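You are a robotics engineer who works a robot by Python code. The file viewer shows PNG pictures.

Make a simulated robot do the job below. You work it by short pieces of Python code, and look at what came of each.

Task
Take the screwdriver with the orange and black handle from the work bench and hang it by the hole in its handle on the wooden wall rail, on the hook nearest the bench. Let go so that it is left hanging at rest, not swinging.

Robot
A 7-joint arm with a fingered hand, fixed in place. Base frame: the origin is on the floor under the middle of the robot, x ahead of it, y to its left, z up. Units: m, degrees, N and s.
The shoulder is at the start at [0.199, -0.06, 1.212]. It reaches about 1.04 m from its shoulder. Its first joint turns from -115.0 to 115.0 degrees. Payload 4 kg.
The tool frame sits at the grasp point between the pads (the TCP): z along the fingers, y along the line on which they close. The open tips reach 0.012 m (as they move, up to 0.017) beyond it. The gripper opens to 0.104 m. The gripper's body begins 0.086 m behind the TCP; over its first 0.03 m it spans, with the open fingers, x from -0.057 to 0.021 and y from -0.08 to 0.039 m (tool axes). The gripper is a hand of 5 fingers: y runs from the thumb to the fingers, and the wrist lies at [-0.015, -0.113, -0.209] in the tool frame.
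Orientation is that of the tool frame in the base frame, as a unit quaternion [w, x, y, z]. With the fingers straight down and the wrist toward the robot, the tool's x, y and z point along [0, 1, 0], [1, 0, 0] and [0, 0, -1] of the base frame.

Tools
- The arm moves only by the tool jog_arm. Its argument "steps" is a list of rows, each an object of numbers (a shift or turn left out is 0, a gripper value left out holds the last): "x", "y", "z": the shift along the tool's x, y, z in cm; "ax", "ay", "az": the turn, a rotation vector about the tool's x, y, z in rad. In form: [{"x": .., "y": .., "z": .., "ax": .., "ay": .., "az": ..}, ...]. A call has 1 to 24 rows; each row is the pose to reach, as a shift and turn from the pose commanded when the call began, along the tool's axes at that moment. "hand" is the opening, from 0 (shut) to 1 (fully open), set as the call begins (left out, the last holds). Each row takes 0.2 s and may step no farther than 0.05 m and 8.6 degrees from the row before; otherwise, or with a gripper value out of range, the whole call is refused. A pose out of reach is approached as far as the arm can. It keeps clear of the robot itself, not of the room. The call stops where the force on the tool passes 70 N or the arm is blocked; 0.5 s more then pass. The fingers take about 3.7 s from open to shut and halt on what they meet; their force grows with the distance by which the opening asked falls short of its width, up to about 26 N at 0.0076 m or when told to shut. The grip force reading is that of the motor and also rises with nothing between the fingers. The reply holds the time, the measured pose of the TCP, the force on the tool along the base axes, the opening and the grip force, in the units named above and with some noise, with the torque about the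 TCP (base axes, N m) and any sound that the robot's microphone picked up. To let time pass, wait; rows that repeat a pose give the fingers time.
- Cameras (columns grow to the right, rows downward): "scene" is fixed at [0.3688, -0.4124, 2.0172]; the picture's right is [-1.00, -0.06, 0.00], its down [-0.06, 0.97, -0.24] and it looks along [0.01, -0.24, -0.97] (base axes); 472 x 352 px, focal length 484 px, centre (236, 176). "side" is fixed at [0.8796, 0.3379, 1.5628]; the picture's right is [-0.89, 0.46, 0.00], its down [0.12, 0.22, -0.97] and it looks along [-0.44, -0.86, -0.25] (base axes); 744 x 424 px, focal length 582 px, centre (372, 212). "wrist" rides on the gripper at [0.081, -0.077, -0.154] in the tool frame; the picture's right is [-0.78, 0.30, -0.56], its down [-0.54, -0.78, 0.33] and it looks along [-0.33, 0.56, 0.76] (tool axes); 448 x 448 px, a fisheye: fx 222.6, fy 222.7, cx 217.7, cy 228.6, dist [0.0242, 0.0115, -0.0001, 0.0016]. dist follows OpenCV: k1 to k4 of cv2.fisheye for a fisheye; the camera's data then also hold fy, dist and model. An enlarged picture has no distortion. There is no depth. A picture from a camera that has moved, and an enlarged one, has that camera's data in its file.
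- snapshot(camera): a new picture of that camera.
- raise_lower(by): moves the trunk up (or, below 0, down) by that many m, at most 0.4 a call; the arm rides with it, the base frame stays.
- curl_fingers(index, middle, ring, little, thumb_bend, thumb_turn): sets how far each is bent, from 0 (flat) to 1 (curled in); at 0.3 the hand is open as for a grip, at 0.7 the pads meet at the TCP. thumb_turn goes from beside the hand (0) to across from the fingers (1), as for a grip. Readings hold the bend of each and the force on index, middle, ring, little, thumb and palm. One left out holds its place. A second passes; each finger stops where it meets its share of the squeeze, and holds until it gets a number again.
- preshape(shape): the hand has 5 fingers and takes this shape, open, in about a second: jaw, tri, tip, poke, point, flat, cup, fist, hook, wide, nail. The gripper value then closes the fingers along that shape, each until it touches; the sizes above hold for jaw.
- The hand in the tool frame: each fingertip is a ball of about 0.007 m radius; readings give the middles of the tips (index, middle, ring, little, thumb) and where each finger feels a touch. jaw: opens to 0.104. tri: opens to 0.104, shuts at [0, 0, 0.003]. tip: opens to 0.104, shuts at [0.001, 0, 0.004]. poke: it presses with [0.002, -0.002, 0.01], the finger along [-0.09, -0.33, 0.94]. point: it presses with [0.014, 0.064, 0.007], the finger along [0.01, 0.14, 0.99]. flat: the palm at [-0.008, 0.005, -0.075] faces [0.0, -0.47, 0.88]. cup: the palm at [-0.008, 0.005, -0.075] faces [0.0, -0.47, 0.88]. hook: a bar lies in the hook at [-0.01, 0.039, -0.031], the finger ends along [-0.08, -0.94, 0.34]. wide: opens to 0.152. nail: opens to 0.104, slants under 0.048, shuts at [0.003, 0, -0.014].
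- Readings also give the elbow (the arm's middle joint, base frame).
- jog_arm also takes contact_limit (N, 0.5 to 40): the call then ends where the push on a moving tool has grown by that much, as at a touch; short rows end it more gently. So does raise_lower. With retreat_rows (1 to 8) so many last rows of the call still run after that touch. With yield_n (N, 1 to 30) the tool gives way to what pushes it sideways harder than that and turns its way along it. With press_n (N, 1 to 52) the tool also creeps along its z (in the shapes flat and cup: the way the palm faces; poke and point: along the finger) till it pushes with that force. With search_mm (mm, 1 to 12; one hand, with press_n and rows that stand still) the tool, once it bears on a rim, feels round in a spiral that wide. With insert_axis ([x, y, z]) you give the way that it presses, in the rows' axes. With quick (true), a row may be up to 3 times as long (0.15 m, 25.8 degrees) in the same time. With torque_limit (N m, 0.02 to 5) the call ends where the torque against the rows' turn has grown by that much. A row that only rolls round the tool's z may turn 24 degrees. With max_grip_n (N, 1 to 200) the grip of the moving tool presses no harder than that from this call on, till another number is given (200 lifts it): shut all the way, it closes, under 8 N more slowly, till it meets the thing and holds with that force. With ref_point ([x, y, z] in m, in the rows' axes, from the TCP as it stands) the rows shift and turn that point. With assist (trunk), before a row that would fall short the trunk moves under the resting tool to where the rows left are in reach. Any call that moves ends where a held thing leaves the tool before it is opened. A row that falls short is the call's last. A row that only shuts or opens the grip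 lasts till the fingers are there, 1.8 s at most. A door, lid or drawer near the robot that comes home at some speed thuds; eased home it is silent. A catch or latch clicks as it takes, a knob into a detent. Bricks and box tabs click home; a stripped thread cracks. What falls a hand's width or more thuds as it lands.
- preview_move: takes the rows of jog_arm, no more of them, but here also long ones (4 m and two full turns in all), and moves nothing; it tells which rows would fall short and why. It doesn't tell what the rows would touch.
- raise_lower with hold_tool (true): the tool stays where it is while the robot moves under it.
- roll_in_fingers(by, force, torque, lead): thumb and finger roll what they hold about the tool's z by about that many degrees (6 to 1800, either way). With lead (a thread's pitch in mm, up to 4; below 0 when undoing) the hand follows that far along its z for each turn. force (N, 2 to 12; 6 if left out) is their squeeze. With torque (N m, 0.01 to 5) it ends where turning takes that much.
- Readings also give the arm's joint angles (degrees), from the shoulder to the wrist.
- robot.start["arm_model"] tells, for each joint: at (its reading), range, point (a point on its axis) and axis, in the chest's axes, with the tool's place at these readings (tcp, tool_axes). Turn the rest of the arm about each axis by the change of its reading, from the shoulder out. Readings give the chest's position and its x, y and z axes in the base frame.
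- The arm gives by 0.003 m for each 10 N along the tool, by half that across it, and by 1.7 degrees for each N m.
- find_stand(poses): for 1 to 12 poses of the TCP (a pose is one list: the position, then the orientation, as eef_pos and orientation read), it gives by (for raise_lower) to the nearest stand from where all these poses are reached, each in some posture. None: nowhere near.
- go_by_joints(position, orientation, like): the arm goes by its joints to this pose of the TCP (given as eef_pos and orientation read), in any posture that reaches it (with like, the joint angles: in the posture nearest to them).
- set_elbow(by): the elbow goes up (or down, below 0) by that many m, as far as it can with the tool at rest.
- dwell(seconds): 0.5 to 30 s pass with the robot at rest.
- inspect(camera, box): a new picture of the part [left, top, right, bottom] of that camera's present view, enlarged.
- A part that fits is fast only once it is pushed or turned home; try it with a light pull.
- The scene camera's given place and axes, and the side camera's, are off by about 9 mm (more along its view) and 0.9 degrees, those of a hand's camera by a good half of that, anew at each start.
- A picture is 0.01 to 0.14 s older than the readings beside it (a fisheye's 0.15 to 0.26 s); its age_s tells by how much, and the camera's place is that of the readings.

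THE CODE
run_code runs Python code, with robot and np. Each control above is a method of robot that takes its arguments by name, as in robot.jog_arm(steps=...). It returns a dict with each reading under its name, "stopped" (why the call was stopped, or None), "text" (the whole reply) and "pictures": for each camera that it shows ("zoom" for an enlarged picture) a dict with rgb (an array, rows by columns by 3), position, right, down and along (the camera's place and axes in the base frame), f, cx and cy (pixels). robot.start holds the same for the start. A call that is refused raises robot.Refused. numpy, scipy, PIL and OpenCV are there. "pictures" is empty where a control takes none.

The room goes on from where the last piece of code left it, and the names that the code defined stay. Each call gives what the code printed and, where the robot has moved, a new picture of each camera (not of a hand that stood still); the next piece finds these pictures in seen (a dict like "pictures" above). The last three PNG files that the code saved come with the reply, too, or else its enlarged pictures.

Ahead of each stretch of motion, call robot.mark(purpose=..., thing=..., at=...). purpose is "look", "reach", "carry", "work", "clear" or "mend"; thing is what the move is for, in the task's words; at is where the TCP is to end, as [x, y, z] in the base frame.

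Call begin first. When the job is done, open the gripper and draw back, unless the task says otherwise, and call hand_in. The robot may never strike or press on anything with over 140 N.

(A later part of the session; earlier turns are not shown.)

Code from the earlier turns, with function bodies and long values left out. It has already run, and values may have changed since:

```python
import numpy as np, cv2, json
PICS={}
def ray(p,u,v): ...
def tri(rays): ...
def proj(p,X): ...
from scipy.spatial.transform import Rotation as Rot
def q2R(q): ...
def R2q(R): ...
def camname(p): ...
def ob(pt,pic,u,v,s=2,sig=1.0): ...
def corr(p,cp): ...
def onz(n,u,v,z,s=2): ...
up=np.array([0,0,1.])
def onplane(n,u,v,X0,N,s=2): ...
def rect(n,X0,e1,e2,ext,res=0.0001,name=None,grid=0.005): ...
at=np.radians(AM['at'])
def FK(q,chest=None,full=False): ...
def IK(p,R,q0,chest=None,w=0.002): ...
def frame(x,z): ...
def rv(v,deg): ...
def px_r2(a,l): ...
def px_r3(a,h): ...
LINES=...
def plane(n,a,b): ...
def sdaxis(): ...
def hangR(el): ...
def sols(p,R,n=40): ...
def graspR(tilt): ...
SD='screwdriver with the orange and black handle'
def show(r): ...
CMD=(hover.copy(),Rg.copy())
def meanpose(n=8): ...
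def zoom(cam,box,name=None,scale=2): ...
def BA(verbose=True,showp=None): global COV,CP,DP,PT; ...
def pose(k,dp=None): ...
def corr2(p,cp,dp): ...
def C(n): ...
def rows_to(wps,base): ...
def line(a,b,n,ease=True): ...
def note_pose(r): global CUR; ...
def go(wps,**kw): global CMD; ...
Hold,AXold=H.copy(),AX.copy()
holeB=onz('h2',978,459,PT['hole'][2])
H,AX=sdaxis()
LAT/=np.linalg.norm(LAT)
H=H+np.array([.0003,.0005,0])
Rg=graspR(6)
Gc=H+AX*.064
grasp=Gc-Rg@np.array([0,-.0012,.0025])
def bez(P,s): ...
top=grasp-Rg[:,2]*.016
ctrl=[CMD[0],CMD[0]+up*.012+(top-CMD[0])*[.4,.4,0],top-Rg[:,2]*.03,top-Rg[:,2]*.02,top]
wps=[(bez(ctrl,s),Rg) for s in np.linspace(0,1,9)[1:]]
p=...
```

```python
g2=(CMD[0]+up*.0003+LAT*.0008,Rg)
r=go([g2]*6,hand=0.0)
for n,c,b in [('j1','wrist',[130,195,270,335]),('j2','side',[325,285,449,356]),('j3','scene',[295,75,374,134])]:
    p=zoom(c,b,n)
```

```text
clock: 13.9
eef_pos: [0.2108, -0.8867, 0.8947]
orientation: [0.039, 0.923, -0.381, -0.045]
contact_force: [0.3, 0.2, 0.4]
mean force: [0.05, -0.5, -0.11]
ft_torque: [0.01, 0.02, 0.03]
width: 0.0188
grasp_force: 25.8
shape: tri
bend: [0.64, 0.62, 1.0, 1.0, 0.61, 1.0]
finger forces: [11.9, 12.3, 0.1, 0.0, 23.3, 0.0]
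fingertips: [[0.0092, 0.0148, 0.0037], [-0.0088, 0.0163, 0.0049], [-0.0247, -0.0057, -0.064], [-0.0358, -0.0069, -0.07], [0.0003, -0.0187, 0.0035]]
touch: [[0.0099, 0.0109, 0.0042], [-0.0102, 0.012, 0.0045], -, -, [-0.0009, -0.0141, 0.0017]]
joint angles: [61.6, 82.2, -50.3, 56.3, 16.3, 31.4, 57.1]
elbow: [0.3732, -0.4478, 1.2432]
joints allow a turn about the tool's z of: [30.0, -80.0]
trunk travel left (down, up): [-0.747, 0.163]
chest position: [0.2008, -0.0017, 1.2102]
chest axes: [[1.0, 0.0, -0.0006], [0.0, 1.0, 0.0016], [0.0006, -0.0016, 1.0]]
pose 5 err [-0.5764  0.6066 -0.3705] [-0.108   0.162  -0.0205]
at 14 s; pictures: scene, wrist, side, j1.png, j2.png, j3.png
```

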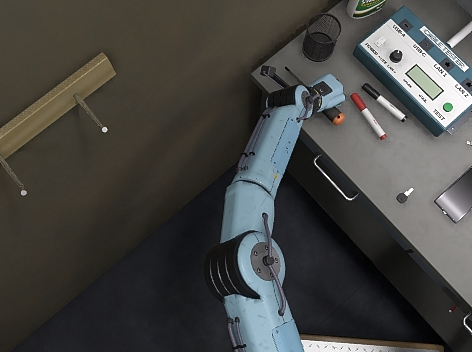

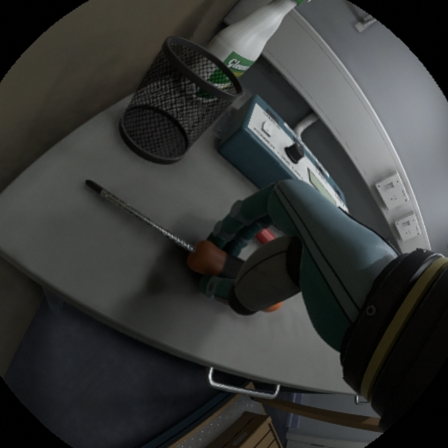

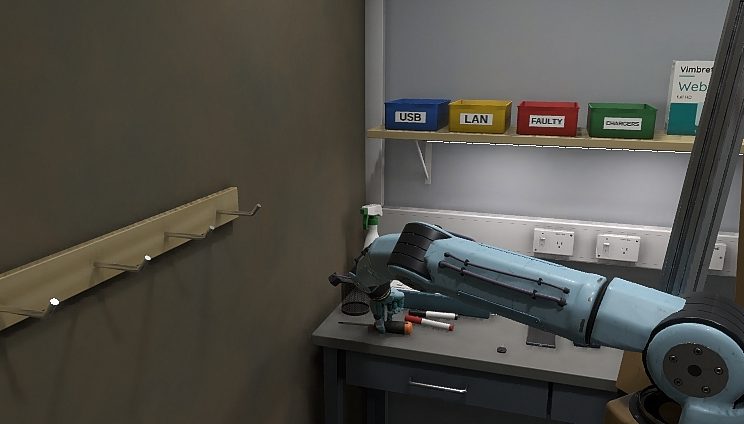

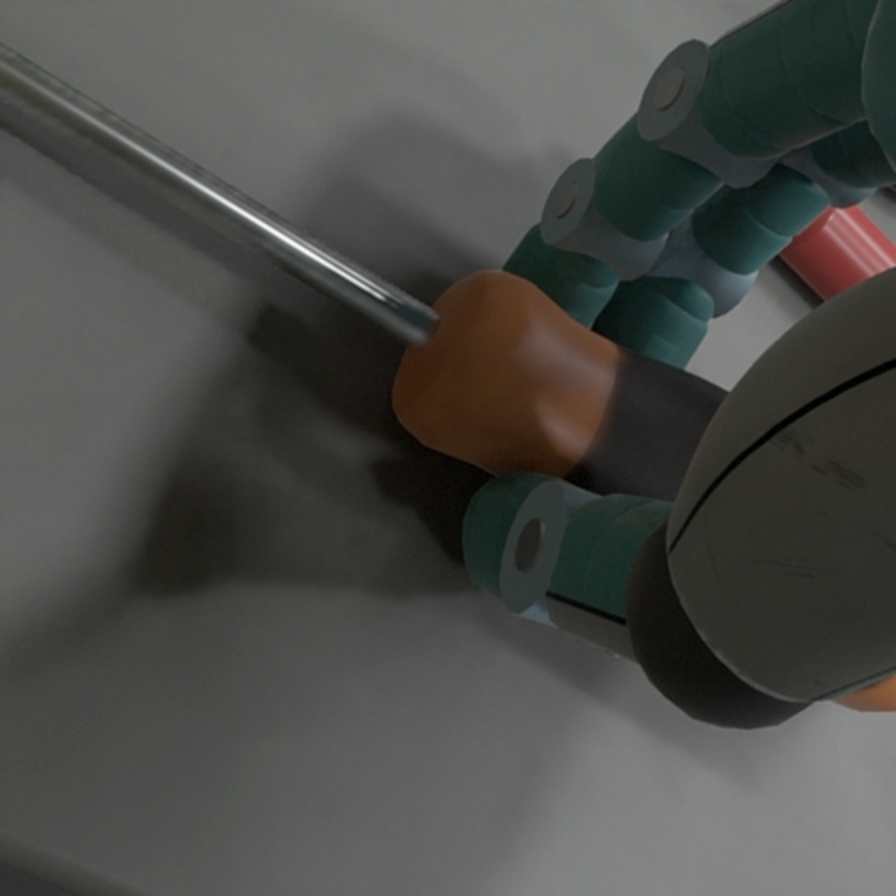

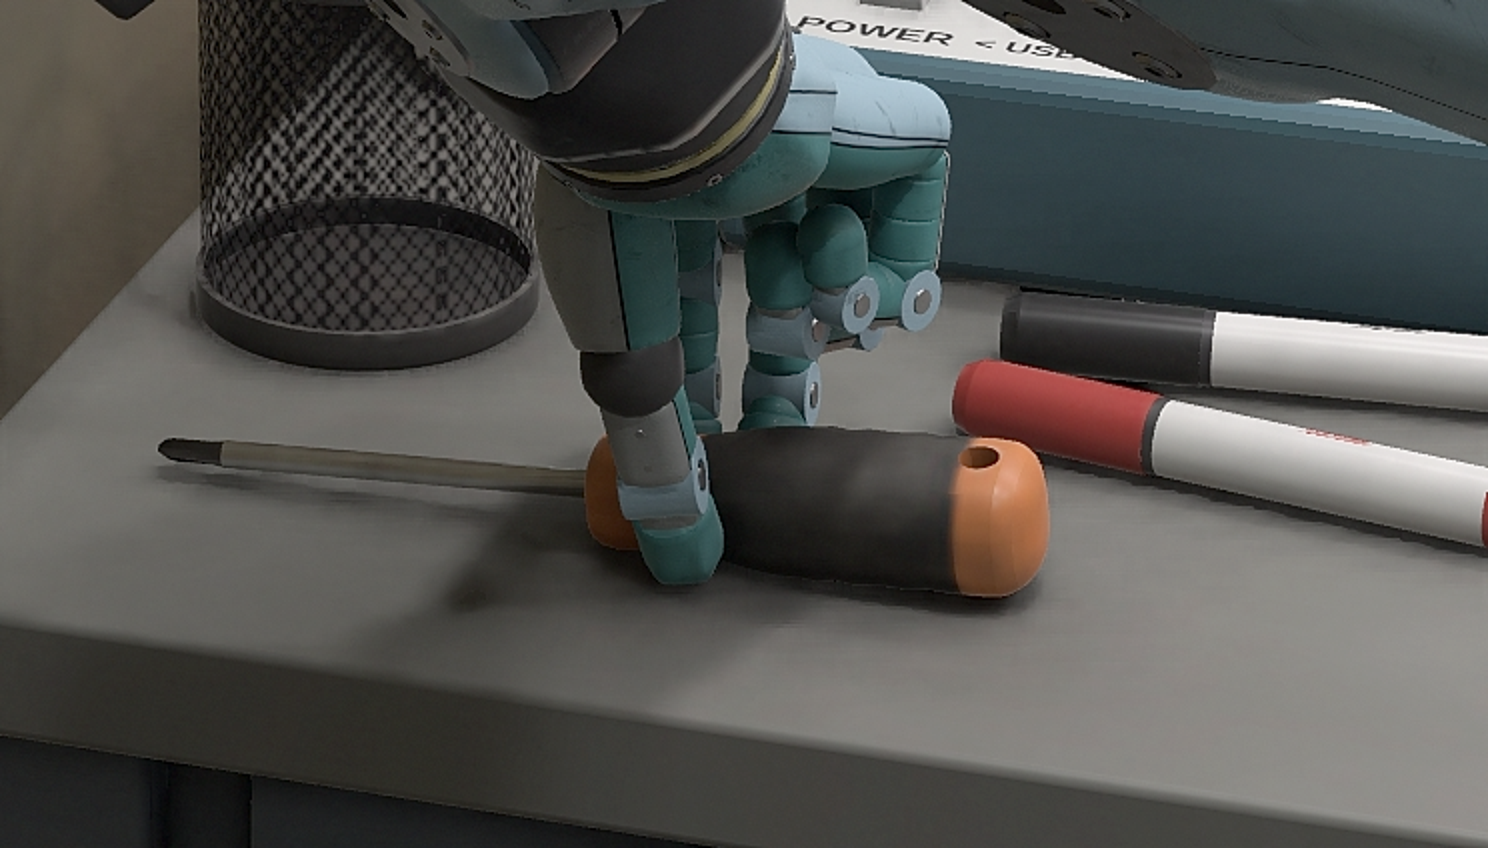

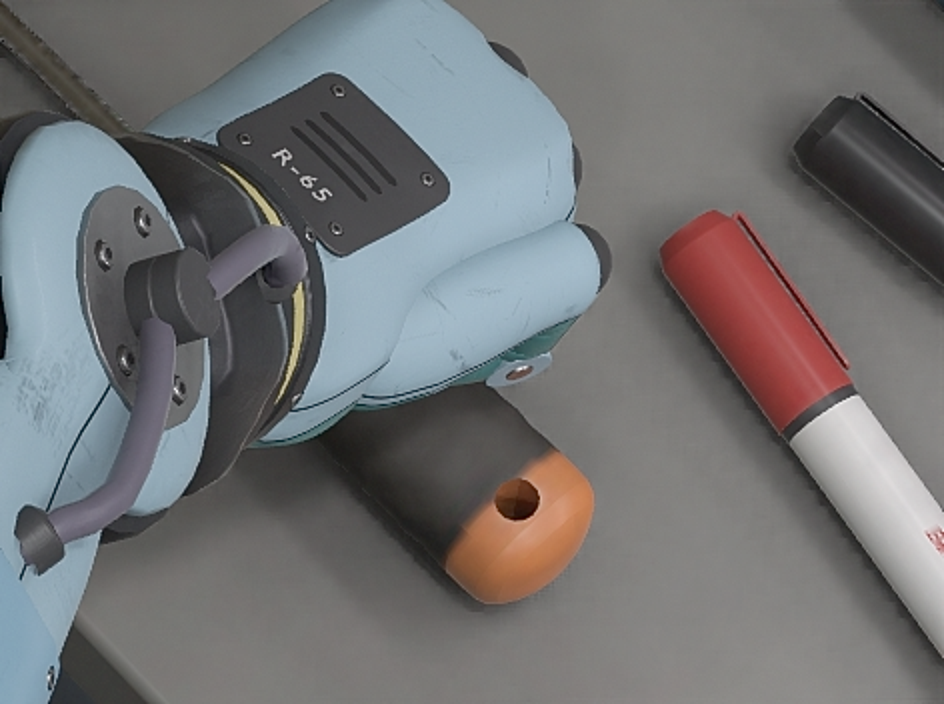

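```python
holeC,res=tri([ray(C('j3'),517/2,499/2),ray(C('j2'),979/2,457/2)]);print(holeC,res)
PT['hole']=holeC
LINES['sd']=[('j1',np.array([0,71])/2,np.array([425,330])/2),('j2',np.array([221,453.5])/2,np.array([977,516.5])/2),('j3',np.array([30,42])/2,np.array([503,508])/2)]
H,AX=sdaxis();LAT=np.cross(up,AX);LAT/=np.linalg.norm(LAT)
for l in LINES['sd']:
    o,N=plane(*l);print((H-o)@N,(H+AX*.18-o)@N)
t,R=pose(5)
Ht=R.T@(H-t);Ot=R.T@frame(AX,H-holeC);print(Ht,Ot,np.linalg.norm(H-holeC))
wdir=PT['tip4']-PT['tip1'];wdir[2]=0;wdir/=np.linalg.norm(wdir);ndir=np.cross(up,wdir);TIP=PT['tip1'].copy()
v=C('a1')['position']-TIP;v/=np.linalg.norm(v);elc=np.degrees(np.arctan2(v[2],v@ndir));print(wdir,elc,v@wdir)
def tool_for(Hw,Ow):
    R=Ow@Ot.T;return Hw-R@Ht,R
preh=tool_for(TIP+v*.045,frame(ndir,-v));print(preh)
lift=(CMD[0]+up*.10+ndir*.02,Rg)
ql,e,ea=IK(*lift,np.radians(r['joint angles']));print(np.degrees(ql))
for q0 in ([55,25,-21,92,-113,-69,19],[75,25,5,92,-126,-59,25]):
    qp,e,ea=IK(*preh,np.radians(q0));print(np.degrees(qp),e,ea)
    for s in np.linspace(0,1,11):
        p,R,ps=FK(ql+(qp-ql)*s,full=True);tipw=p+R@(Ht+Ot[:,0]*.19);butt=p+R@(Ht-Ot[:,0]*.015)
        f=lambda X:np.array([(X-TIP)@ndir,(X-TIP)@wdir,X[2]-TIP[2]]).round(3)
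        print(f(p),f(tipw),f(butt),'cam',f(p+R@[.1,-.08,-.17]),'wrist',f(ps[5]))
    for el in (50,25,0):
        q,e,ea=IK(*tool_for(TIP-ndir*.015-up*.017,hangR(el)),qp);print(el,np.degrees(q).round())
```

```text
[ 0.1689 -0.8407  0.9114] [np.float64(8.718288992899026e-05), np.float64(8.718288992907276e-05)]
-0.00011938416510641423 8.878747504961225e-05
3.467551184365342e-05 -2.578860554734912e-05
9.132155127800215e-05 -6.791696326069512e-05
[-0.0631 -0.0004  0.002 ] [[ 1.      0.0005 -0.0085]
 [ 0.0001  0.9976  0.0697]
 [ 0.0085 -0.0697  0.9975]] 0.015602366578015345
[0.7076 0.7066 0.    ] 65.87318199693615 0.0049946368866133775
(array([ 0.5481, -0.5822,  1.3355]), array([[-0.6485,  0.7257,  0.2298],
       [ 0.647 ,  0.6845, -0.3358],
       [-0.401 , -0.0691, -0.9135]]))
[ 60.1954  71.3073 -50.1817  64.2428  14.7173  32.5776  50.8314]
[  49.4325   25.7504  -26.3709   78.4226 -128.4127  -80.3717   44.3997] 9.93789989057851e-07 0.000227908788894807
[ 0.119 -0.453 -0.323] [-0.008 -0.453 -0.334] [ 0.197 -0.453 -0.32 ] cam [ 0.01  -0.356 -0.168] wrist [ 0.123 -0.319 -0.126]
[ 0.079 -0.464 -0.26 ] [-0.044 -0.436 -0.276] [ 0.155 -0.482 -0.254] cam [-0.003 -0.317 -0.13 ] wrist [ 0.115 -0.301 -0.09 ]
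[ 0.031 -0.456 -0.198] [-0.079 -0.399 -0.224] [ 0.099 -0.492 -0.186] cam [-0.009 -0.273 -0.096] wrist [ 0.11  -0.282 -0.054]
[-0.017 -0.425 -0.14 ] [-0.107 -0.345 -0.179] [ 0.038 -0.477 -0.12 ] cam [-0.005 -0.226 -0.066] wrist [ 0.106 -0.262 -0.018]
[-0.06  -0.375 -0.091] [-0.121 -0.277 -0.143] [-0.023 -0.438 -0.063] cam [ 0.01  -0.181 -0.04 ] wrist [ 0.105 -0.241  0.018]
[-0.088 -0.309 -0.052] [-0.116 -0.203 -0.117] [-0.073 -0.376 -0.015] cam [ 0.036 -0.14  -0.016] wrist [ 0.106 -0.219  0.053]
[-0.098 -0.233 -0.024] [-0.088 -0.131 -0.099] [-0.105 -0.298  0.019] cam [ 0.07  -0.107  0.008] wrist [ 0.109 -0.196  0.088]
[-0.084 -0.156 -0.006] [-0.039 -0.069 -0.087] [-0.114 -0.212  0.04 ] cam [ 0.111 -0.083  0.033] wrist [ 0.115 -0.172  0.123]
[-0.049 -0.087  0.004] [ 0.028 -0.025 -0.076] [-0.098 -0.127  0.049] cam [ 0.155 -0.07   0.062] wrist [ 0.124 -0.147  0.157]
[ 0.007 -0.034  0.01 ] [ 0.108 -0.002 -0.061] [-0.057 -0.054  0.05 ] cam [ 0.199 -0.065  0.097] wrist [ 0.136 -0.122  0.19 ]
[0.077 0.001 0.018] [ 0.192 -0.    -0.037] [0.005 0.    0.047] cam [ 0.239 -0.067  0.138] wrist [ 0.15  -0.097  0.222]
50 [  51.   28.  -23.   91. -113.  -64.   20.]
25 [ 50.  29. -26. 104. -81. -64. -21.]
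0 [ 48.  39. -28. 108. -56. -84. -50.]
[  67.7758   23.9942    0.939    78.4203 -139.6923  -74.0321   50.6817] 1.1503262733470283e-06 0.0002594502129272495
[ 0.119 -0.453 -0.323] [-0.008 -0.453 -0.334] [ 0.197 -0.453 -0.32 ] cam [ 0.01  -0.356 -0.168] wrist [ 0.123 -0.319 -0.126]
[ 0.088 -0.466 -0.276] [-0.036 -0.439 -0.291] [ 0.164 -0.483 -0.271] cam [ 0.003 -0.326 -0.14 ] wrist [ 0.121 -0.309 -0.1  ]
[ 0.045 -0.461 -0.227] [-0.067 -0.406 -0.249] [ 0.115 -0.496 -0.218] cam [ 0.    -0.288 -0.112] wrist [ 0.119 -0.297 -0.071]
[-0.001 -0.436 -0.179] [-0.094 -0.355 -0.209] [ 0.056 -0.487 -0.165] cam [ 0.004 -0.245 -0.084] wrist [ 0.117 -0.282 -0.04 ]
[-0.045 -0.389 -0.133] [-0.11  -0.287 -0.172] [-0.005 -0.454 -0.112] cam [ 0.018 -0.201 -0.057] wrist [ 0.115 -0.265 -0.007]
[-0.076 -0.324 -0.091] [-0.106 -0.211 -0.14 ] [-0.059 -0.395 -0.064] cam [ 0.042 -0.158 -0.03 ] wrist [ 0.115 -0.244  0.028]
[-0.089 -0.246 -0.055] [-0.081 -0.134 -0.114] [-0.095 -0.317 -0.022] cam [ 0.076 -0.122 -0.002] wrist [ 0.116 -0.221  0.065]
[-0.078 -0.165 -0.027] [-0.032 -0.068 -0.094] [-0.108 -0.227  0.011] cam [ 0.116 -0.094  0.026] wrist [ 0.12  -0.194  0.103]
[-0.044 -0.092 -0.007] [ 0.034 -0.02  -0.078] [-0.093 -0.136  0.033] cam [ 0.159 -0.077  0.058] wrist [ 0.126 -0.165  0.143]
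[ 0.01  -0.034  0.006] [ 0.112  0.002 -0.061] [-0.054 -0.058  0.044] cam [ 0.201 -0.069  0.094] wrist [ 0.136 -0.132  0.183]
[0.077 0.001 0.018] [ 0.192 -0.    -0.037] [0.005 0.    0.047] cam [ 0.239 -0.067  0.138] wrist [ 0.15  -0.097  0.222]
50 [  72.   26.    6.   91. -125.  -55.   26.]
25 [ 71.  27.   2. 104. -88. -53. -22.]
0 [ 66.  36.  -5. 108. -62. -73. -56.]
at 14 s; pictures: none, as the robot has not moved
```

```python
W=lambda X:np.array([(X-TIP)@ndir,(X-TIP)@wdir,X[2]-TIP[2]])
for dn,dw,dz,on,ow in [(.07,.04,.12,.12,-.03),(.09,.05,.14,.15,-.05)]:
    lift=(CMD[0]+up*dz+ndir*dn+wdir*dw,Rg)
    mid=(preh[0]+ndir*on+wdir*ow+up*.0,preh[1])
    ql,e,ea=IK(*lift,np.radians(r['joint angles']))
    qp,e,ea=IK(*mid,np.radians([68,15,-15,92,-128,-75,40]));print(np.degrees(ql).round(),np.degrees(qp).round(),e,ea)
    for s in np.linspace(0,1,11):
        p,R,ps=FK(ql+(qp-ql)*s,full=True);tipw=p+R@(Ht+Ot[:,0]*.19);butt=p+R@(Ht-Ot[:,0]*.015)
        d=mid[0]-lift[0];d/=np.linalg.norm(d)
        print(W(p).round(3),W(tipw).round(3),W(butt).round(3),'cam',W(p+R@[.1,-.08,-.17]).round(3),'wrist',ps[5].round(2),np.linalg.norm(np.cross(p-lift[0],d)).round(3))
print('shelf',[W(onplane('c2',u,v,TIP-wdir*.8,wdir)) for u,v in [(0,950)]])
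sp=dict(robot.start['pictures']['side']);sp['cam']='side';sp['pose']=0;PICS['side0']=sp
print('shelf corner',W(onplane('side0',367,133,TIP-ndir*.08,ndir,1)))
```

```text
[ 54.  63. -50.  82.  13.  24.  49.] [  64.   11.  -13.   97. -136.  -77.   38.] 2.149782323370232e-07 3.2156031561859526e-05
[ 0.169 -0.413 -0.303] [ 0.042 -0.413 -0.314] [ 0.247 -0.413 -0.3  ] cam [ 0.06  -0.316 -0.148] wrist [ 0.28 -0.71  1.21] 0.0
[ 0.144 -0.426 -0.257] [ 0.022 -0.397 -0.274] [ 0.219 -0.444 -0.25 ] cam [ 0.059 -0.286 -0.12 ] wrist [ 0.28 -0.7   1.24] 0.051
[ 0.11  -0.423 -0.21 ] [-0.    -0.365 -0.235] [ 0.178 -0.46  -0.199] cam [ 0.064 -0.251 -0.093] wrist [ 0.29 -0.7   1.27] 0.099
[ 0.073 -0.402 -0.164] [-0.016 -0.318 -0.198] [ 0.127 -0.456 -0.147] cam [ 0.078 -0.214 -0.066] wrist [ 0.29 -0.69  1.3 ] 0.142
[ 0.04  -0.363 -0.121] [-0.02  -0.26  -0.165] [ 0.076 -0.428 -0.097] cam [ 0.101 -0.176 -0.04 ] wrist [ 0.29 -0.67  1.33] 0.175
[ 0.018 -0.308 -0.081] [-0.006 -0.196 -0.136] [ 0.032 -0.379 -0.052] cam [ 0.134 -0.143 -0.014] wrist [ 0.3  -0.66  1.37] 0.193
[ 0.014 -0.242 -0.048] [ 0.027 -0.133 -0.111] [ 0.004 -0.311 -0.013] cam [ 0.175 -0.116  0.011] wrist [ 0.3  -0.64  1.4 ] 0.192
[ 0.031 -0.173 -0.022] [ 0.08  -0.079 -0.092] [-0.001 -0.233  0.017] cam [ 0.221 -0.099  0.037] wrist [ 0.31 -0.62  1.44] 0.17
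[ 0.069 -0.11  -0.004] [ 0.149 -0.042 -0.076] [ 0.018 -0.153  0.036] cam [ 0.269 -0.091  0.066] wrist [ 0.31 -0.59  1.47] 0.128
[ 0.126 -0.06   0.008] [ 0.228 -0.026 -0.059] [ 0.062 -0.083  0.045] cam [ 0.316 -0.092  0.099] wrist [ 0.32 -0.57  1.51] 0.07
[ 0.197 -0.029  0.018] [ 0.312 -0.03  -0.037] [ 0.125 -0.03   0.047] cam [ 0.359 -0.097  0.138] wrist [ 0.32 -0.54  1.54] 0.0
[ 53.  59. -51.  87.  12.  22.  48.] [  67.    9.  -15.  100. -137.  -79.   35.] 3.174581459864344e-07 3.1572897922466905e-05
[ 0.189 -0.403 -0.283] [ 0.062 -0.403 -0.294] [ 0.267 -0.403 -0.28 ] cam [ 0.08  -0.306 -0.128] wrist [ 0.28 -0.69  1.23] 0.0
[ 0.166 -0.418 -0.24 ] [ 0.044 -0.388 -0.258] [ 0.242 -0.437 -0.233] cam [ 0.081 -0.278 -0.104] wrist [ 0.27 -0.68  1.26] 0.049
[ 0.134 -0.418 -0.196] [ 0.025 -0.359 -0.222] [ 0.201 -0.455 -0.184] cam [ 0.088 -0.246 -0.08 ] wrist [ 0.27 -0.68  1.29] 0.096
[ 0.099 -0.4   -0.153] [ 0.011 -0.315 -0.188] [ 0.152 -0.454 -0.135] cam [ 0.104 -0.211 -0.055] wrist [ 0.27 -0.67  1.31] 0.137
[ 0.067 -0.364 -0.112] [ 0.009 -0.261 -0.157] [ 0.102 -0.43  -0.087] cam [ 0.129 -0.177 -0.032] wrist [ 0.27 -0.65  1.34] 0.169
[ 0.047 -0.313 -0.074] [ 0.024 -0.201 -0.13 ] [ 0.06  -0.383 -0.044] cam [ 0.164 -0.148 -0.008] wrist [ 0.28 -0.64  1.38] 0.187
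[ 0.044 -0.251 -0.043] [ 0.058 -0.143 -0.108] [ 0.034 -0.319 -0.007] cam [ 0.205 -0.125  0.015] wrist [ 0.28 -0.62  1.41] 0.187
[ 0.061 -0.186 -0.019] [ 0.111 -0.093 -0.09 ] [ 0.029 -0.244  0.021] cam [ 0.252 -0.111  0.04 ] wrist [ 0.28 -0.6   1.44] 0.166
[ 0.1   -0.126 -0.002] [ 0.18  -0.059 -0.075] [ 0.049 -0.168  0.039] cam [ 0.3   -0.107  0.068] wrist [ 0.28 -0.58  1.48] 0.126
[ 0.157 -0.079  0.008] [ 0.259 -0.045 -0.059] [ 0.092 -0.101  0.047] cam [ 0.346 -0.11   0.1  ] wrist [ 0.28 -0.56  1.51] 0.069
[ 0.227 -0.049  0.018] [ 0.342 -0.05  -0.037] [ 0.155 -0.05   0.047] cam [ 0.389 -0.117  0.138] wrist [ 0.29 -0.53  1.54] 0.0
shelf [array([ 0.164 , -0.8   ,  0.0374])]
shelf corner [-0.08   -0.8575  0.0284]
at 14 s; pictures: none, as the robot has not moved
```

```python
final=tool_for(TIP-ndir*.006-up*.007,hangR(50))
robot.mark(purpose='carry',thing=SD,at=[float(v) for v in final[0]])
ctrl=[CMD[0],CMD[0]+up*.005,CMD[0]+up*.10,lift[0]-(ndir*.02+wdir*.01+up*.01),lift[0]]
r=go([(bez(ctrl,s),Rg) for s in np.linspace(0,1,10)[1:]])
ok=r['stopped'] is None and r['finger forces'][4]>15 and r['width']>.015
if ok:
    r=robot.go_by_joints(position=[float(v) for v in mid[0]],orientation=[float(v) for v in R2q(mid[1])],like=[float(v) for v in np.degrees(qp)])
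    note_pose(r);CMD=mid;show(r);print(mid[0],R2q(mid[1]))
```

```text
clock: 16.2
eef_pos: [0.1822, -0.7882, 1.0347]
orientation: [0.035, 0.922, -0.382, -0.047]
contact_force: [-0.6, 0.2, -0.8]
ft_torque: [0.02, -0.05, -0.02]
width: 0.0185
grasp_force: 25.9
shape: tri
bend: [0.64, 0.63, 1.0, 1.0, 0.61, 1.0]
finger forces: [11.5, 12.4, 0.1, 0.0, 23.4, 0.1]
fingertips: [[0.0092, 0.0148, 0.0037], [-0.0088, 0.0163, 0.0049], [-0.0248, -0.0046, -0.0652], [-0.037, -0.0058, -0.0699], [0.0003, -0.0187, 0.0035]]
touch: [[0.0099, 0.0107, 0.0044], [-0.0097, 0.0133, 0.0038], -, -, [-0.0012, -0.0132, 0.0021]]
joint angles: [52.4, 59.4, -51.5, 87.6, 13.1, 22.5, 46.9]
elbow: [0.4033, -0.3785, 1.4085]
joints allow a turn about the tool's z of: [90.0, -70.0]
trunk travel left (down, up): [-0.747, 0.163]
chest position: [0.2008, -0.0015, 1.2102]
chest axes: [[1.0, 0.0, -0.0006], [0.0, 1.0, 0.0014], [0.0006, -0.0014, 1.0]]
pose 6 err [-0.9678  0.09   -0.3705] [ 0.2285 -0.2338  0.0992]
Traceback (most recent call last):
  File "code25", line 8, in <module>
    r=robot.go_by_joints(position=[float(v) for v in mid[0]],orientation=[float(v) for v in R2q(mid[1])],like=[float(v) for v in np.degrees(qp)])
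Refused: it found no way there; nothing moved
at 16 s; pictures: scene, wrist, side
```

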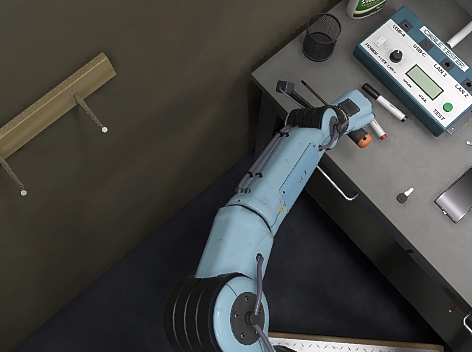

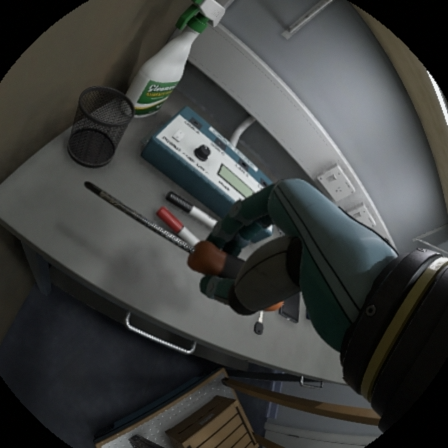

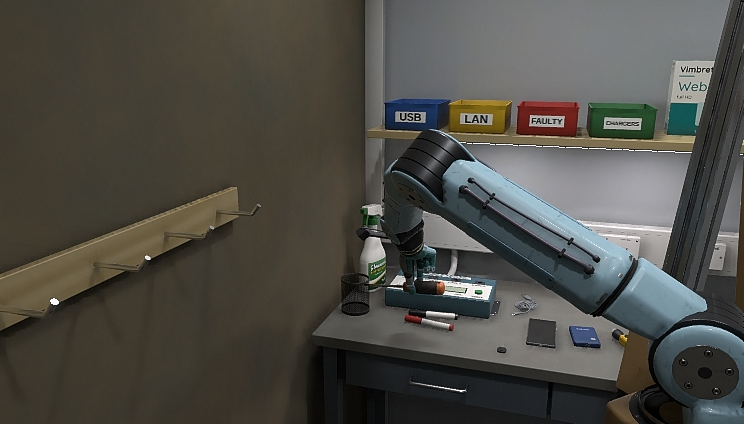

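```python
def camclear(q):
    p,R,ps=FK(q,full=True);c=p+R@[.088,-.088,-.169];a,b=ps[4],ps[5];d=(b-a);s=np.clip((c-a)@d/(d@d),0,1);return np.linalg.norm(c-a-s*d)
qc=np.radians(r['joint angles'])
print(camclear(at),camclear(qc),[round(camclear(qc+(qp-qc)*s),3) for s in np.linspace(0,1,11)])
def prev(wps):
    x=robot.preview_move(steps=rows_to(wps,CMD));print(x['text']);return x
w=Rot.from_matrix(CMD[1].T@mid[1]).as_rotvec();print(np.degrees(w))
path=[FK(qc+(qp-qc)*s) for s in np.linspace(0,1,9)[1:]]
prev(path)
prev([mid])
prev([preh])
prev([preh,final])
```

```text
0.03553135092683645 0.11341419368385486 [np.float64(0.113), np.float64(0.113), np.float64(0.113), np.float64(0.113), np.float64(0.113), np.float64(0.113), np.float64(0.113), np.float64(0.112), np.float64(0.11), np.float64(0.107), np.float64(0.104)]
[ -41.131     2.5624 -172.884 ]
every row is in reach
fingertips at the last pose, as now bent (base frame): [[0.413, -0.497, 1.327], [0.426, -0.507, 1.334], [0.404, -0.509, 1.405], [0.41, -0.516, 1.415], [0.394, -0.525, 1.334]]
every row is in reach
fingertips at the last pose, as now bent (base frame): [[0.413, -0.497, 1.327], [0.426, -0.507, 1.334], [0.404, -0.509, 1.405], [0.41, -0.516, 1.415], [0.394, -0.525, 1.334]]
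every row is in reach
fingertips at the last pose, as now bent (base frame): [[0.554, -0.567, 1.327], [0.567, -0.578, 1.334], [0.546, -0.58, 1.405], [0.552, -0.587, 1.415], [0.535, -0.596, 1.334]]
every row is in reach
fingertips at the last pose, as now bent (base frame): [[0.579, -0.593, 1.263], [0.59, -0.601, 1.274], [0.555, -0.59, 1.339], [0.559, -0.595, 1.35], [0.559, -0.62, 1.271]]
at 16 s; pictures: scene, wrist, side
```

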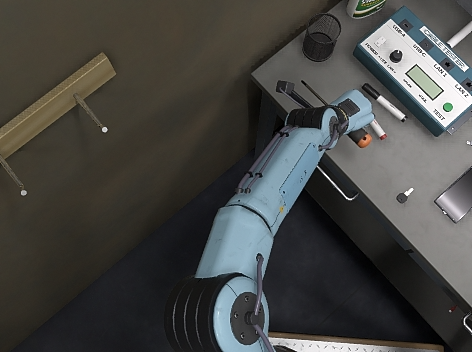

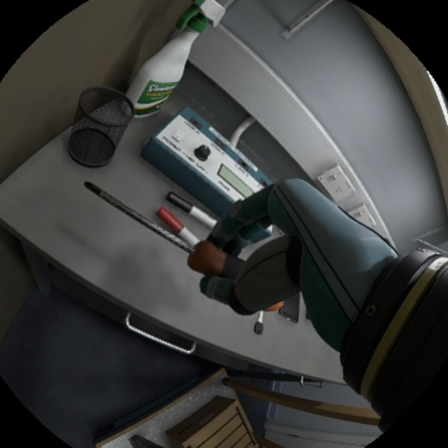

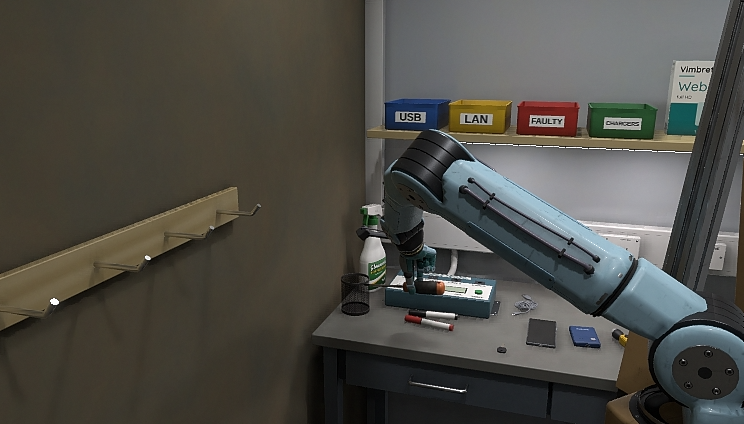

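```python
def prev(wps):
    x=robot.preview_move(steps=rows_to(wps,CMD));print(x['text'].split('fingertips at')[0]);return x
hor=tool_for(TIP-ndir*.04-up*.0175,hangR(0))
prev(path+[preh,final,hor]);
prev([mid,preh,final,hor]);
prev([preh,final,hor]);
# a single flowing path in joint space, pulled away from the wall in its middle
qe,e,ea=IK(*preh,np.radians([58,25,-15,80,-133,-77,47]));print(np.degrees(qe))
def jpath(s):
    b=4*s*(1-s)
    return qc+(qe-qc)*s+b*np.radians([0,-9,0,17,0,0,0])
ss=np.linspace(0,1,25)
pp=[FK(jpath(s)) for s in ss]
for a,b,s in zip(pp[:-1],pp[1:],ss[1:]):
    p,R=b;print(np.degrees(jpath(s)).round(),W(p).round(3),W(p+R@(Ht+Ot[:,0]*.19)).round(3),W(p+R@(Ht-Ot[:,0]*.015)).round(3),np.linalg.norm(a[0]-b[0]).round(3),np.degrees(Rot.from_matrix(a[1].T@b[1]).magnitude()).round(1))
prev(pp[2::2]+[final,hor]);
```

```text
every row is in reach

every row is in reach

every row is in reach

[  57.2213   24.5137  -14.5645   78.4213 -133.3339  -77.3887   47.0313]
[ 53.  57. -50.  90.   7.  18.  47.] [ 0.192 -0.404 -0.266] [ 0.066 -0.394 -0.279] [ 0.27  -0.41  -0.262] 0.016 5.1
[ 53.  54. -48.  92.   1.  14.  47.] [ 0.19  -0.403 -0.251] [ 0.066 -0.383 -0.266] [ 0.267 -0.416 -0.246] 0.015 5.5
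[ 53.  51. -47.  94.  -5.  10.  47.] [ 0.184 -0.4   -0.237] [ 0.063 -0.369 -0.254] [ 0.26 -0.42 -0.23] 0.016 5.9
[ 53.  49. -45.  96. -11.   6.  47.] [ 0.175 -0.395 -0.223] [ 0.058 -0.351 -0.242] [ 0.248 -0.423 -0.215] 0.018 6.3
[ 53.  46. -44.  97. -17.   2.  47.] [ 0.163 -0.387 -0.209] [ 0.051 -0.331 -0.23 ] [ 0.232 -0.422 -0.2  ] 0.02 6.7
[ 54.  44. -42.  98. -24.  -2.  47.] [ 0.149 -0.376 -0.195] [ 0.044 -0.308 -0.218] [ 0.213 -0.419 -0.185] 0.023 7.0
[ 54.  42. -41.  99. -30.  -7.  47.] [ 0.132 -0.362 -0.181] [ 0.037 -0.282 -0.206] [ 0.191 -0.413 -0.17 ] 0.026 7.3
[ 54.  40. -39. 100. -36. -11.  47.] [ 0.115 -0.346 -0.167] [ 0.03  -0.255 -0.194] [ 0.167 -0.403 -0.154] 0.028 7.6
[ 54.  38. -38. 100. -42. -15.  47.] [ 0.097 -0.326 -0.152] [ 0.025 -0.225 -0.181] [ 0.141 -0.389 -0.138] 0.03 7.8
[ 54.  36. -36. 100. -48. -19.  47.] [ 0.08  -0.303 -0.138] [ 0.022 -0.194 -0.169] [ 0.115 -0.371 -0.122] 0.032 8.0
[ 55.  34. -35. 100. -54. -23.  47.] [ 0.064 -0.278 -0.123] [ 0.022 -0.163 -0.157] [ 0.089 -0.35  -0.106] 0.033 8.1
[ 55.  33. -33. 100. -60. -27.  47.] [ 0.05  -0.25  -0.109] [ 0.024 -0.132 -0.146] [ 0.065 -0.325 -0.089] 0.034 8.3
[ 55.  32. -31. 100. -66. -32.  47.] [ 0.038 -0.221 -0.094] [ 0.029 -0.101 -0.135] [ 0.042 -0.296 -0.073] 0.034 8.3
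[ 55.  30. -30.  99. -72. -36.  47.] [ 0.029 -0.192 -0.081] [ 0.037 -0.073 -0.125] [ 0.023 -0.266 -0.057] 0.034 8.4
[ 55.  29. -28.  98. -78. -40.  47.] [ 0.023 -0.162 -0.068] [ 0.048 -0.047 -0.116] [ 0.006 -0.234 -0.042] 0.033 8.4
[ 56.  28. -27.  97. -85. -44.  47.] [ 0.02  -0.132 -0.055] [ 0.061 -0.024 -0.107] [-0.007 -0.2   -0.027] 0.032 8.4
[ 56.  27. -25.  95. -91. -48.  47.] [ 0.02  -0.104 -0.044] [ 0.076 -0.005 -0.099] [-0.016 -0.167 -0.014] 0.03 8.4
[ 56.  26. -24.  93. -97. -52.  47.] [ 0.023 -0.079 -0.034] [ 0.093  0.01  -0.092] [-0.022 -0.134 -0.002] 0.028 8.3
[  56.   26.  -22.   92. -103.  -57.   47.] [ 0.029 -0.056 -0.024] [ 0.111  0.02  -0.085] [-0.024 -0.103  0.009] 0.025 8.2
[  56.   25.  -21.   89. -109.  -61.   47.] [ 0.036 -0.036 -0.016] [ 0.129  0.025 -0.077] [-0.022 -0.075  0.018] 0.023 8.1
[  57.   25.  -19.   87. -115.  -65.   47.] [ 0.046 -0.021 -0.008] [ 0.147  0.025 -0.069] [-0.018 -0.05   0.027] 0.02 7.9
[  57.   25.  -18.   84. -121.  -69.   47.] [ 0.056 -0.009  0.   ] [ 0.163  0.021 -0.06 ] [-0.012 -0.029  0.034] 0.017 7.7
[  57.   25.  -16.   82. -127.  -73.   47.] [ 0.066 -0.002  0.009] [ 0.178  0.012 -0.049] [-0.004 -0.012  0.041] 0.015 7.5
[  57.   25.  -15.   78. -133.  -77.   47.] [0.077 0.001 0.018] [ 0.192 -0.    -0.037] [0.005 0.    0.047] 0.014 7.3
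every row is in reach
at 16 s; pictures: scene, wrist, side
```

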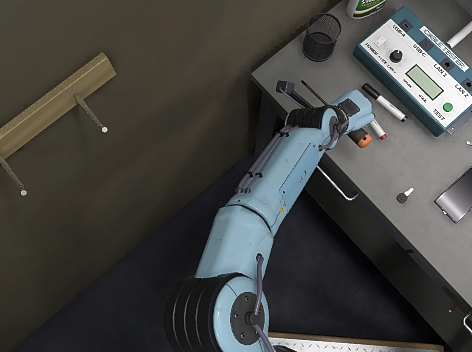

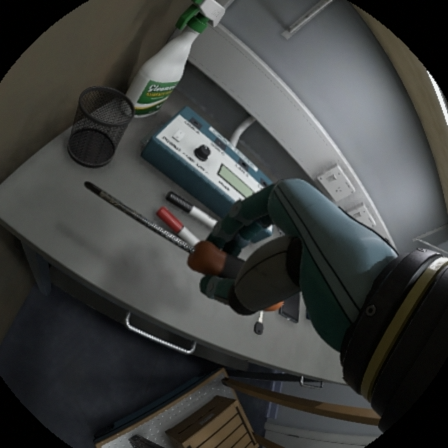

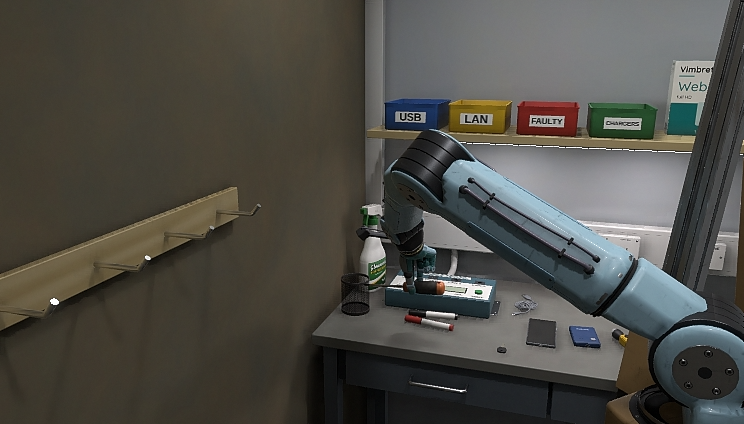

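```python
d0=CMD[0]-pp[0][0];E0=Rot.from_matrix(CMD[1]@pp[0][1].T).as_rotvec()
wps=[]
for (p,R),s in list(zip(pp,ss))[1:]:
    b=s**3*(1-s)/0.1055
    wps.append((p+d0*(1-s)+b*(up*.04+ndir*.035),Rot.from_rotvec(E0*(1-s)).as_matrix()@R))
prev(wps[1::2]+[final,hor])
r=go(wps)
for n,c,b in [('k1','wrist',[130,195,270,335]),('k2','side',[215,160,339,231]),('k3','scene',[65,100,144,159])]:
    p=zoom(c,b,n)
```

```text
every row is in reach

clock: 21.7
eef_pos: [0.5478, -0.5821, 1.3349]
orientation: [0.175, 0.38, 0.901, -0.111]
contact_force: [-0.9, -0.3, -0.2]
ft_torque: [-0.02, -0.01, 0.01]
width: 0.019
grasp_force: 25.8
shape: tri
bend: [0.64, 0.63, 1.0, 1.0, 0.62, 1.0]
finger forces: [11.9, 12.7, 0.1, 0.0, 24.4, 0.0]
fingertips: [[0.0092, 0.0148, 0.0037], [-0.0088, 0.0163, 0.0049], [-0.0257, -0.0048, -0.0662], [-0.037, -0.0058, -0.0699], [-0.0001, -0.0186, 0.0034]]
touch: [[0.0095, 0.0109, 0.0039], [-0.0092, 0.0128, 0.0043], -, -, [-0.0005, -0.0144, 0.0016]]
joint angles: [80.1, 24.9, 19.0, 78.3, -147.5, -70.9, 55.6]
elbow: [0.2498, -0.2679, 1.5809]
joints allow a turn about the tool's z of: [300.0, -240.0]
trunk travel left (down, up): [-0.747, 0.163]
chest position: [0.2008, -0.0011, 1.2101]
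chest axes: [[1.0, 0.0, -0.0006], [0.0, 1.0, 0.0011], [0.0006, -0.0011, 1.0]]
pose 7 err [-0.3425  0.0537 -0.6319] [-0.1579  0.0544 -0.0747]
at 22 s; pictures: scene, wrist, side, k1.png, k2.png, k3.png
```

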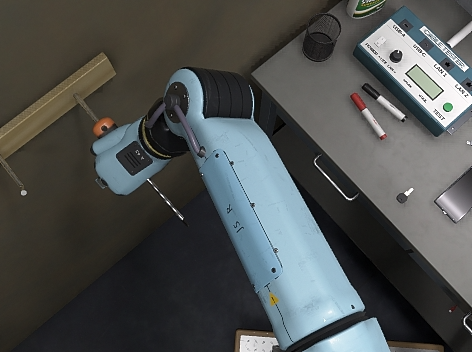

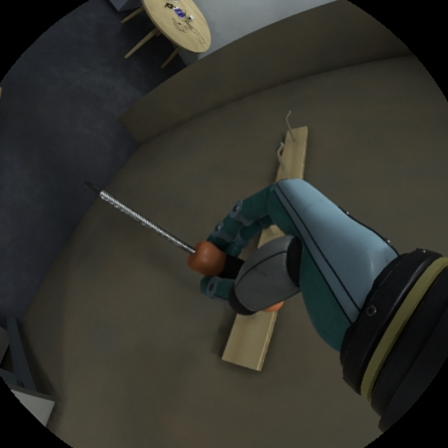

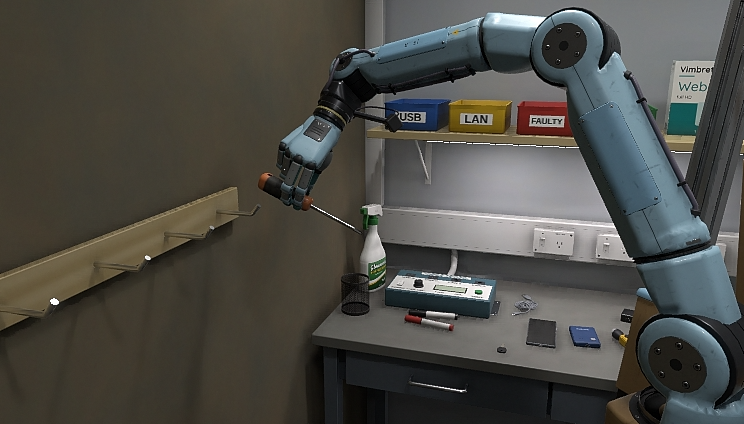

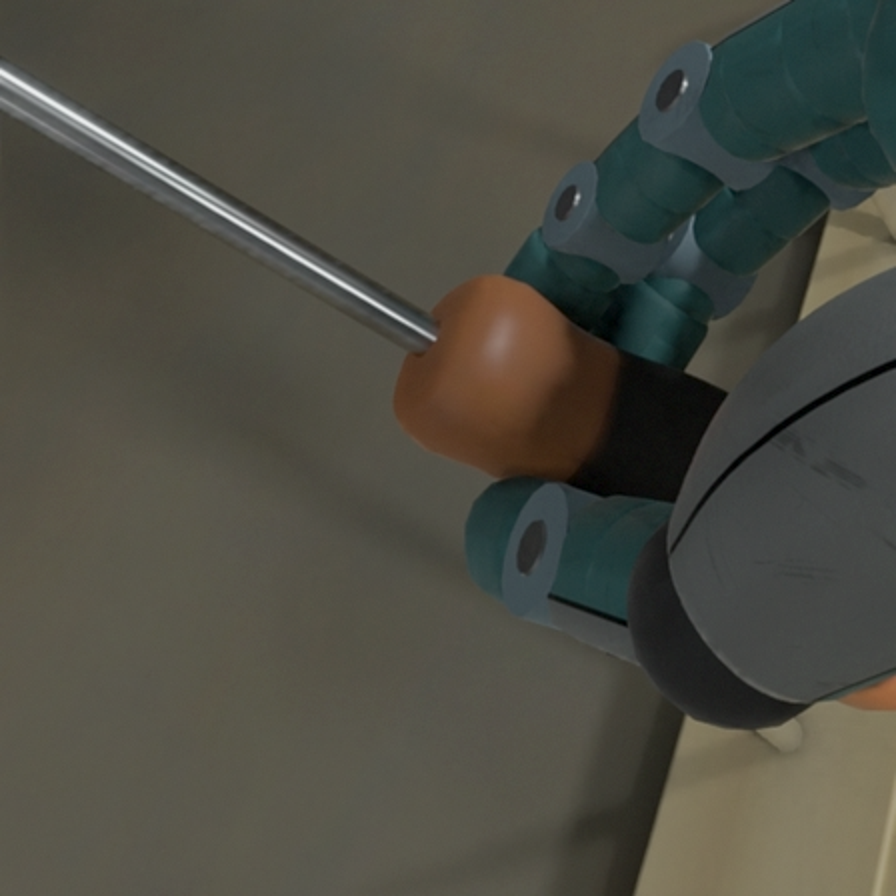

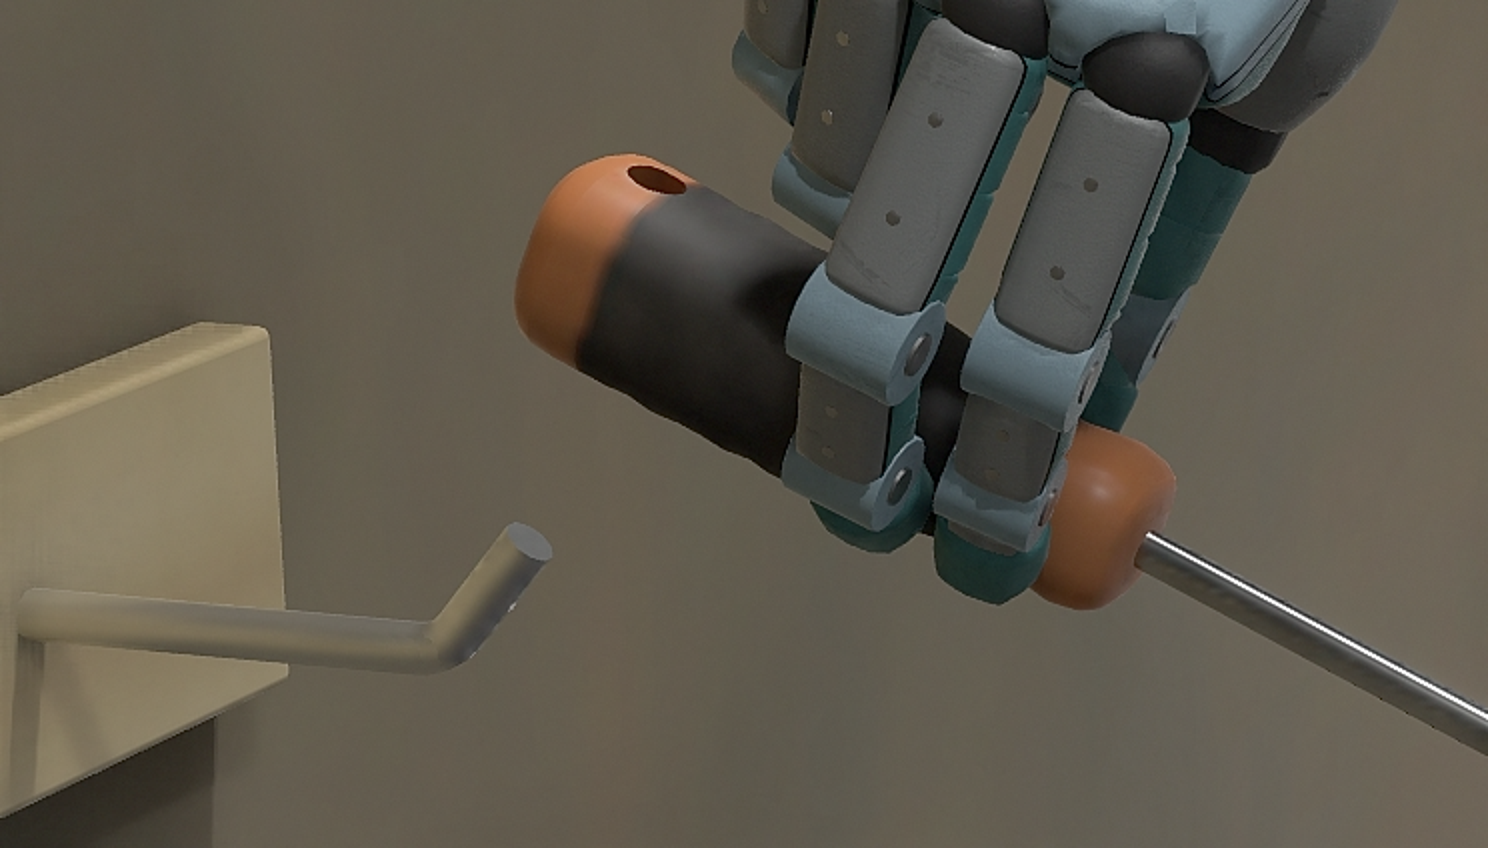

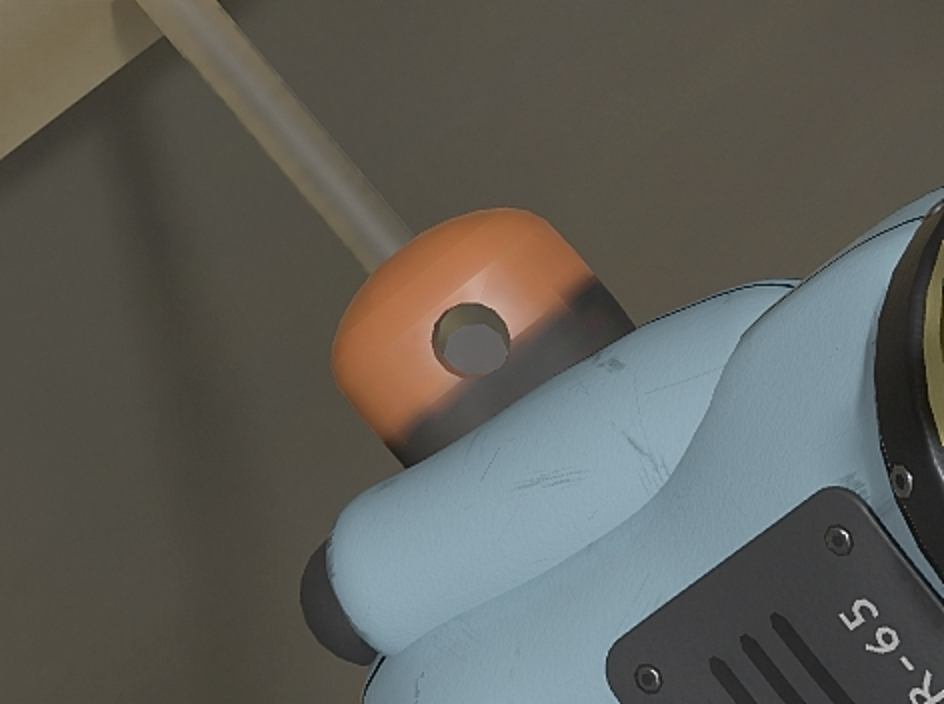

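```python
for n,c,b in [('k4','scene',[92,119,117,138]),('k5','side',[250,160,374,240]),('k6','scene',[115,140,210,225])]:
    p=zoom(c,b,n);print(p['f'],p['cx'],p['cy'])
print(proj(C('k4'),TIP)*2,proj(C('k3'),TIP)*2,proj(C('k2'),TIP)*2)
```

```text
7736.9 2340.0 936.0
3087.1 690.0 275.6
2002.5 540.4 149.1
[480.8717 390.9267] [475.2482 354.5441] [529.502  541.5826]
at 22 s; pictures: k4.png, k5.png, k6.png
```

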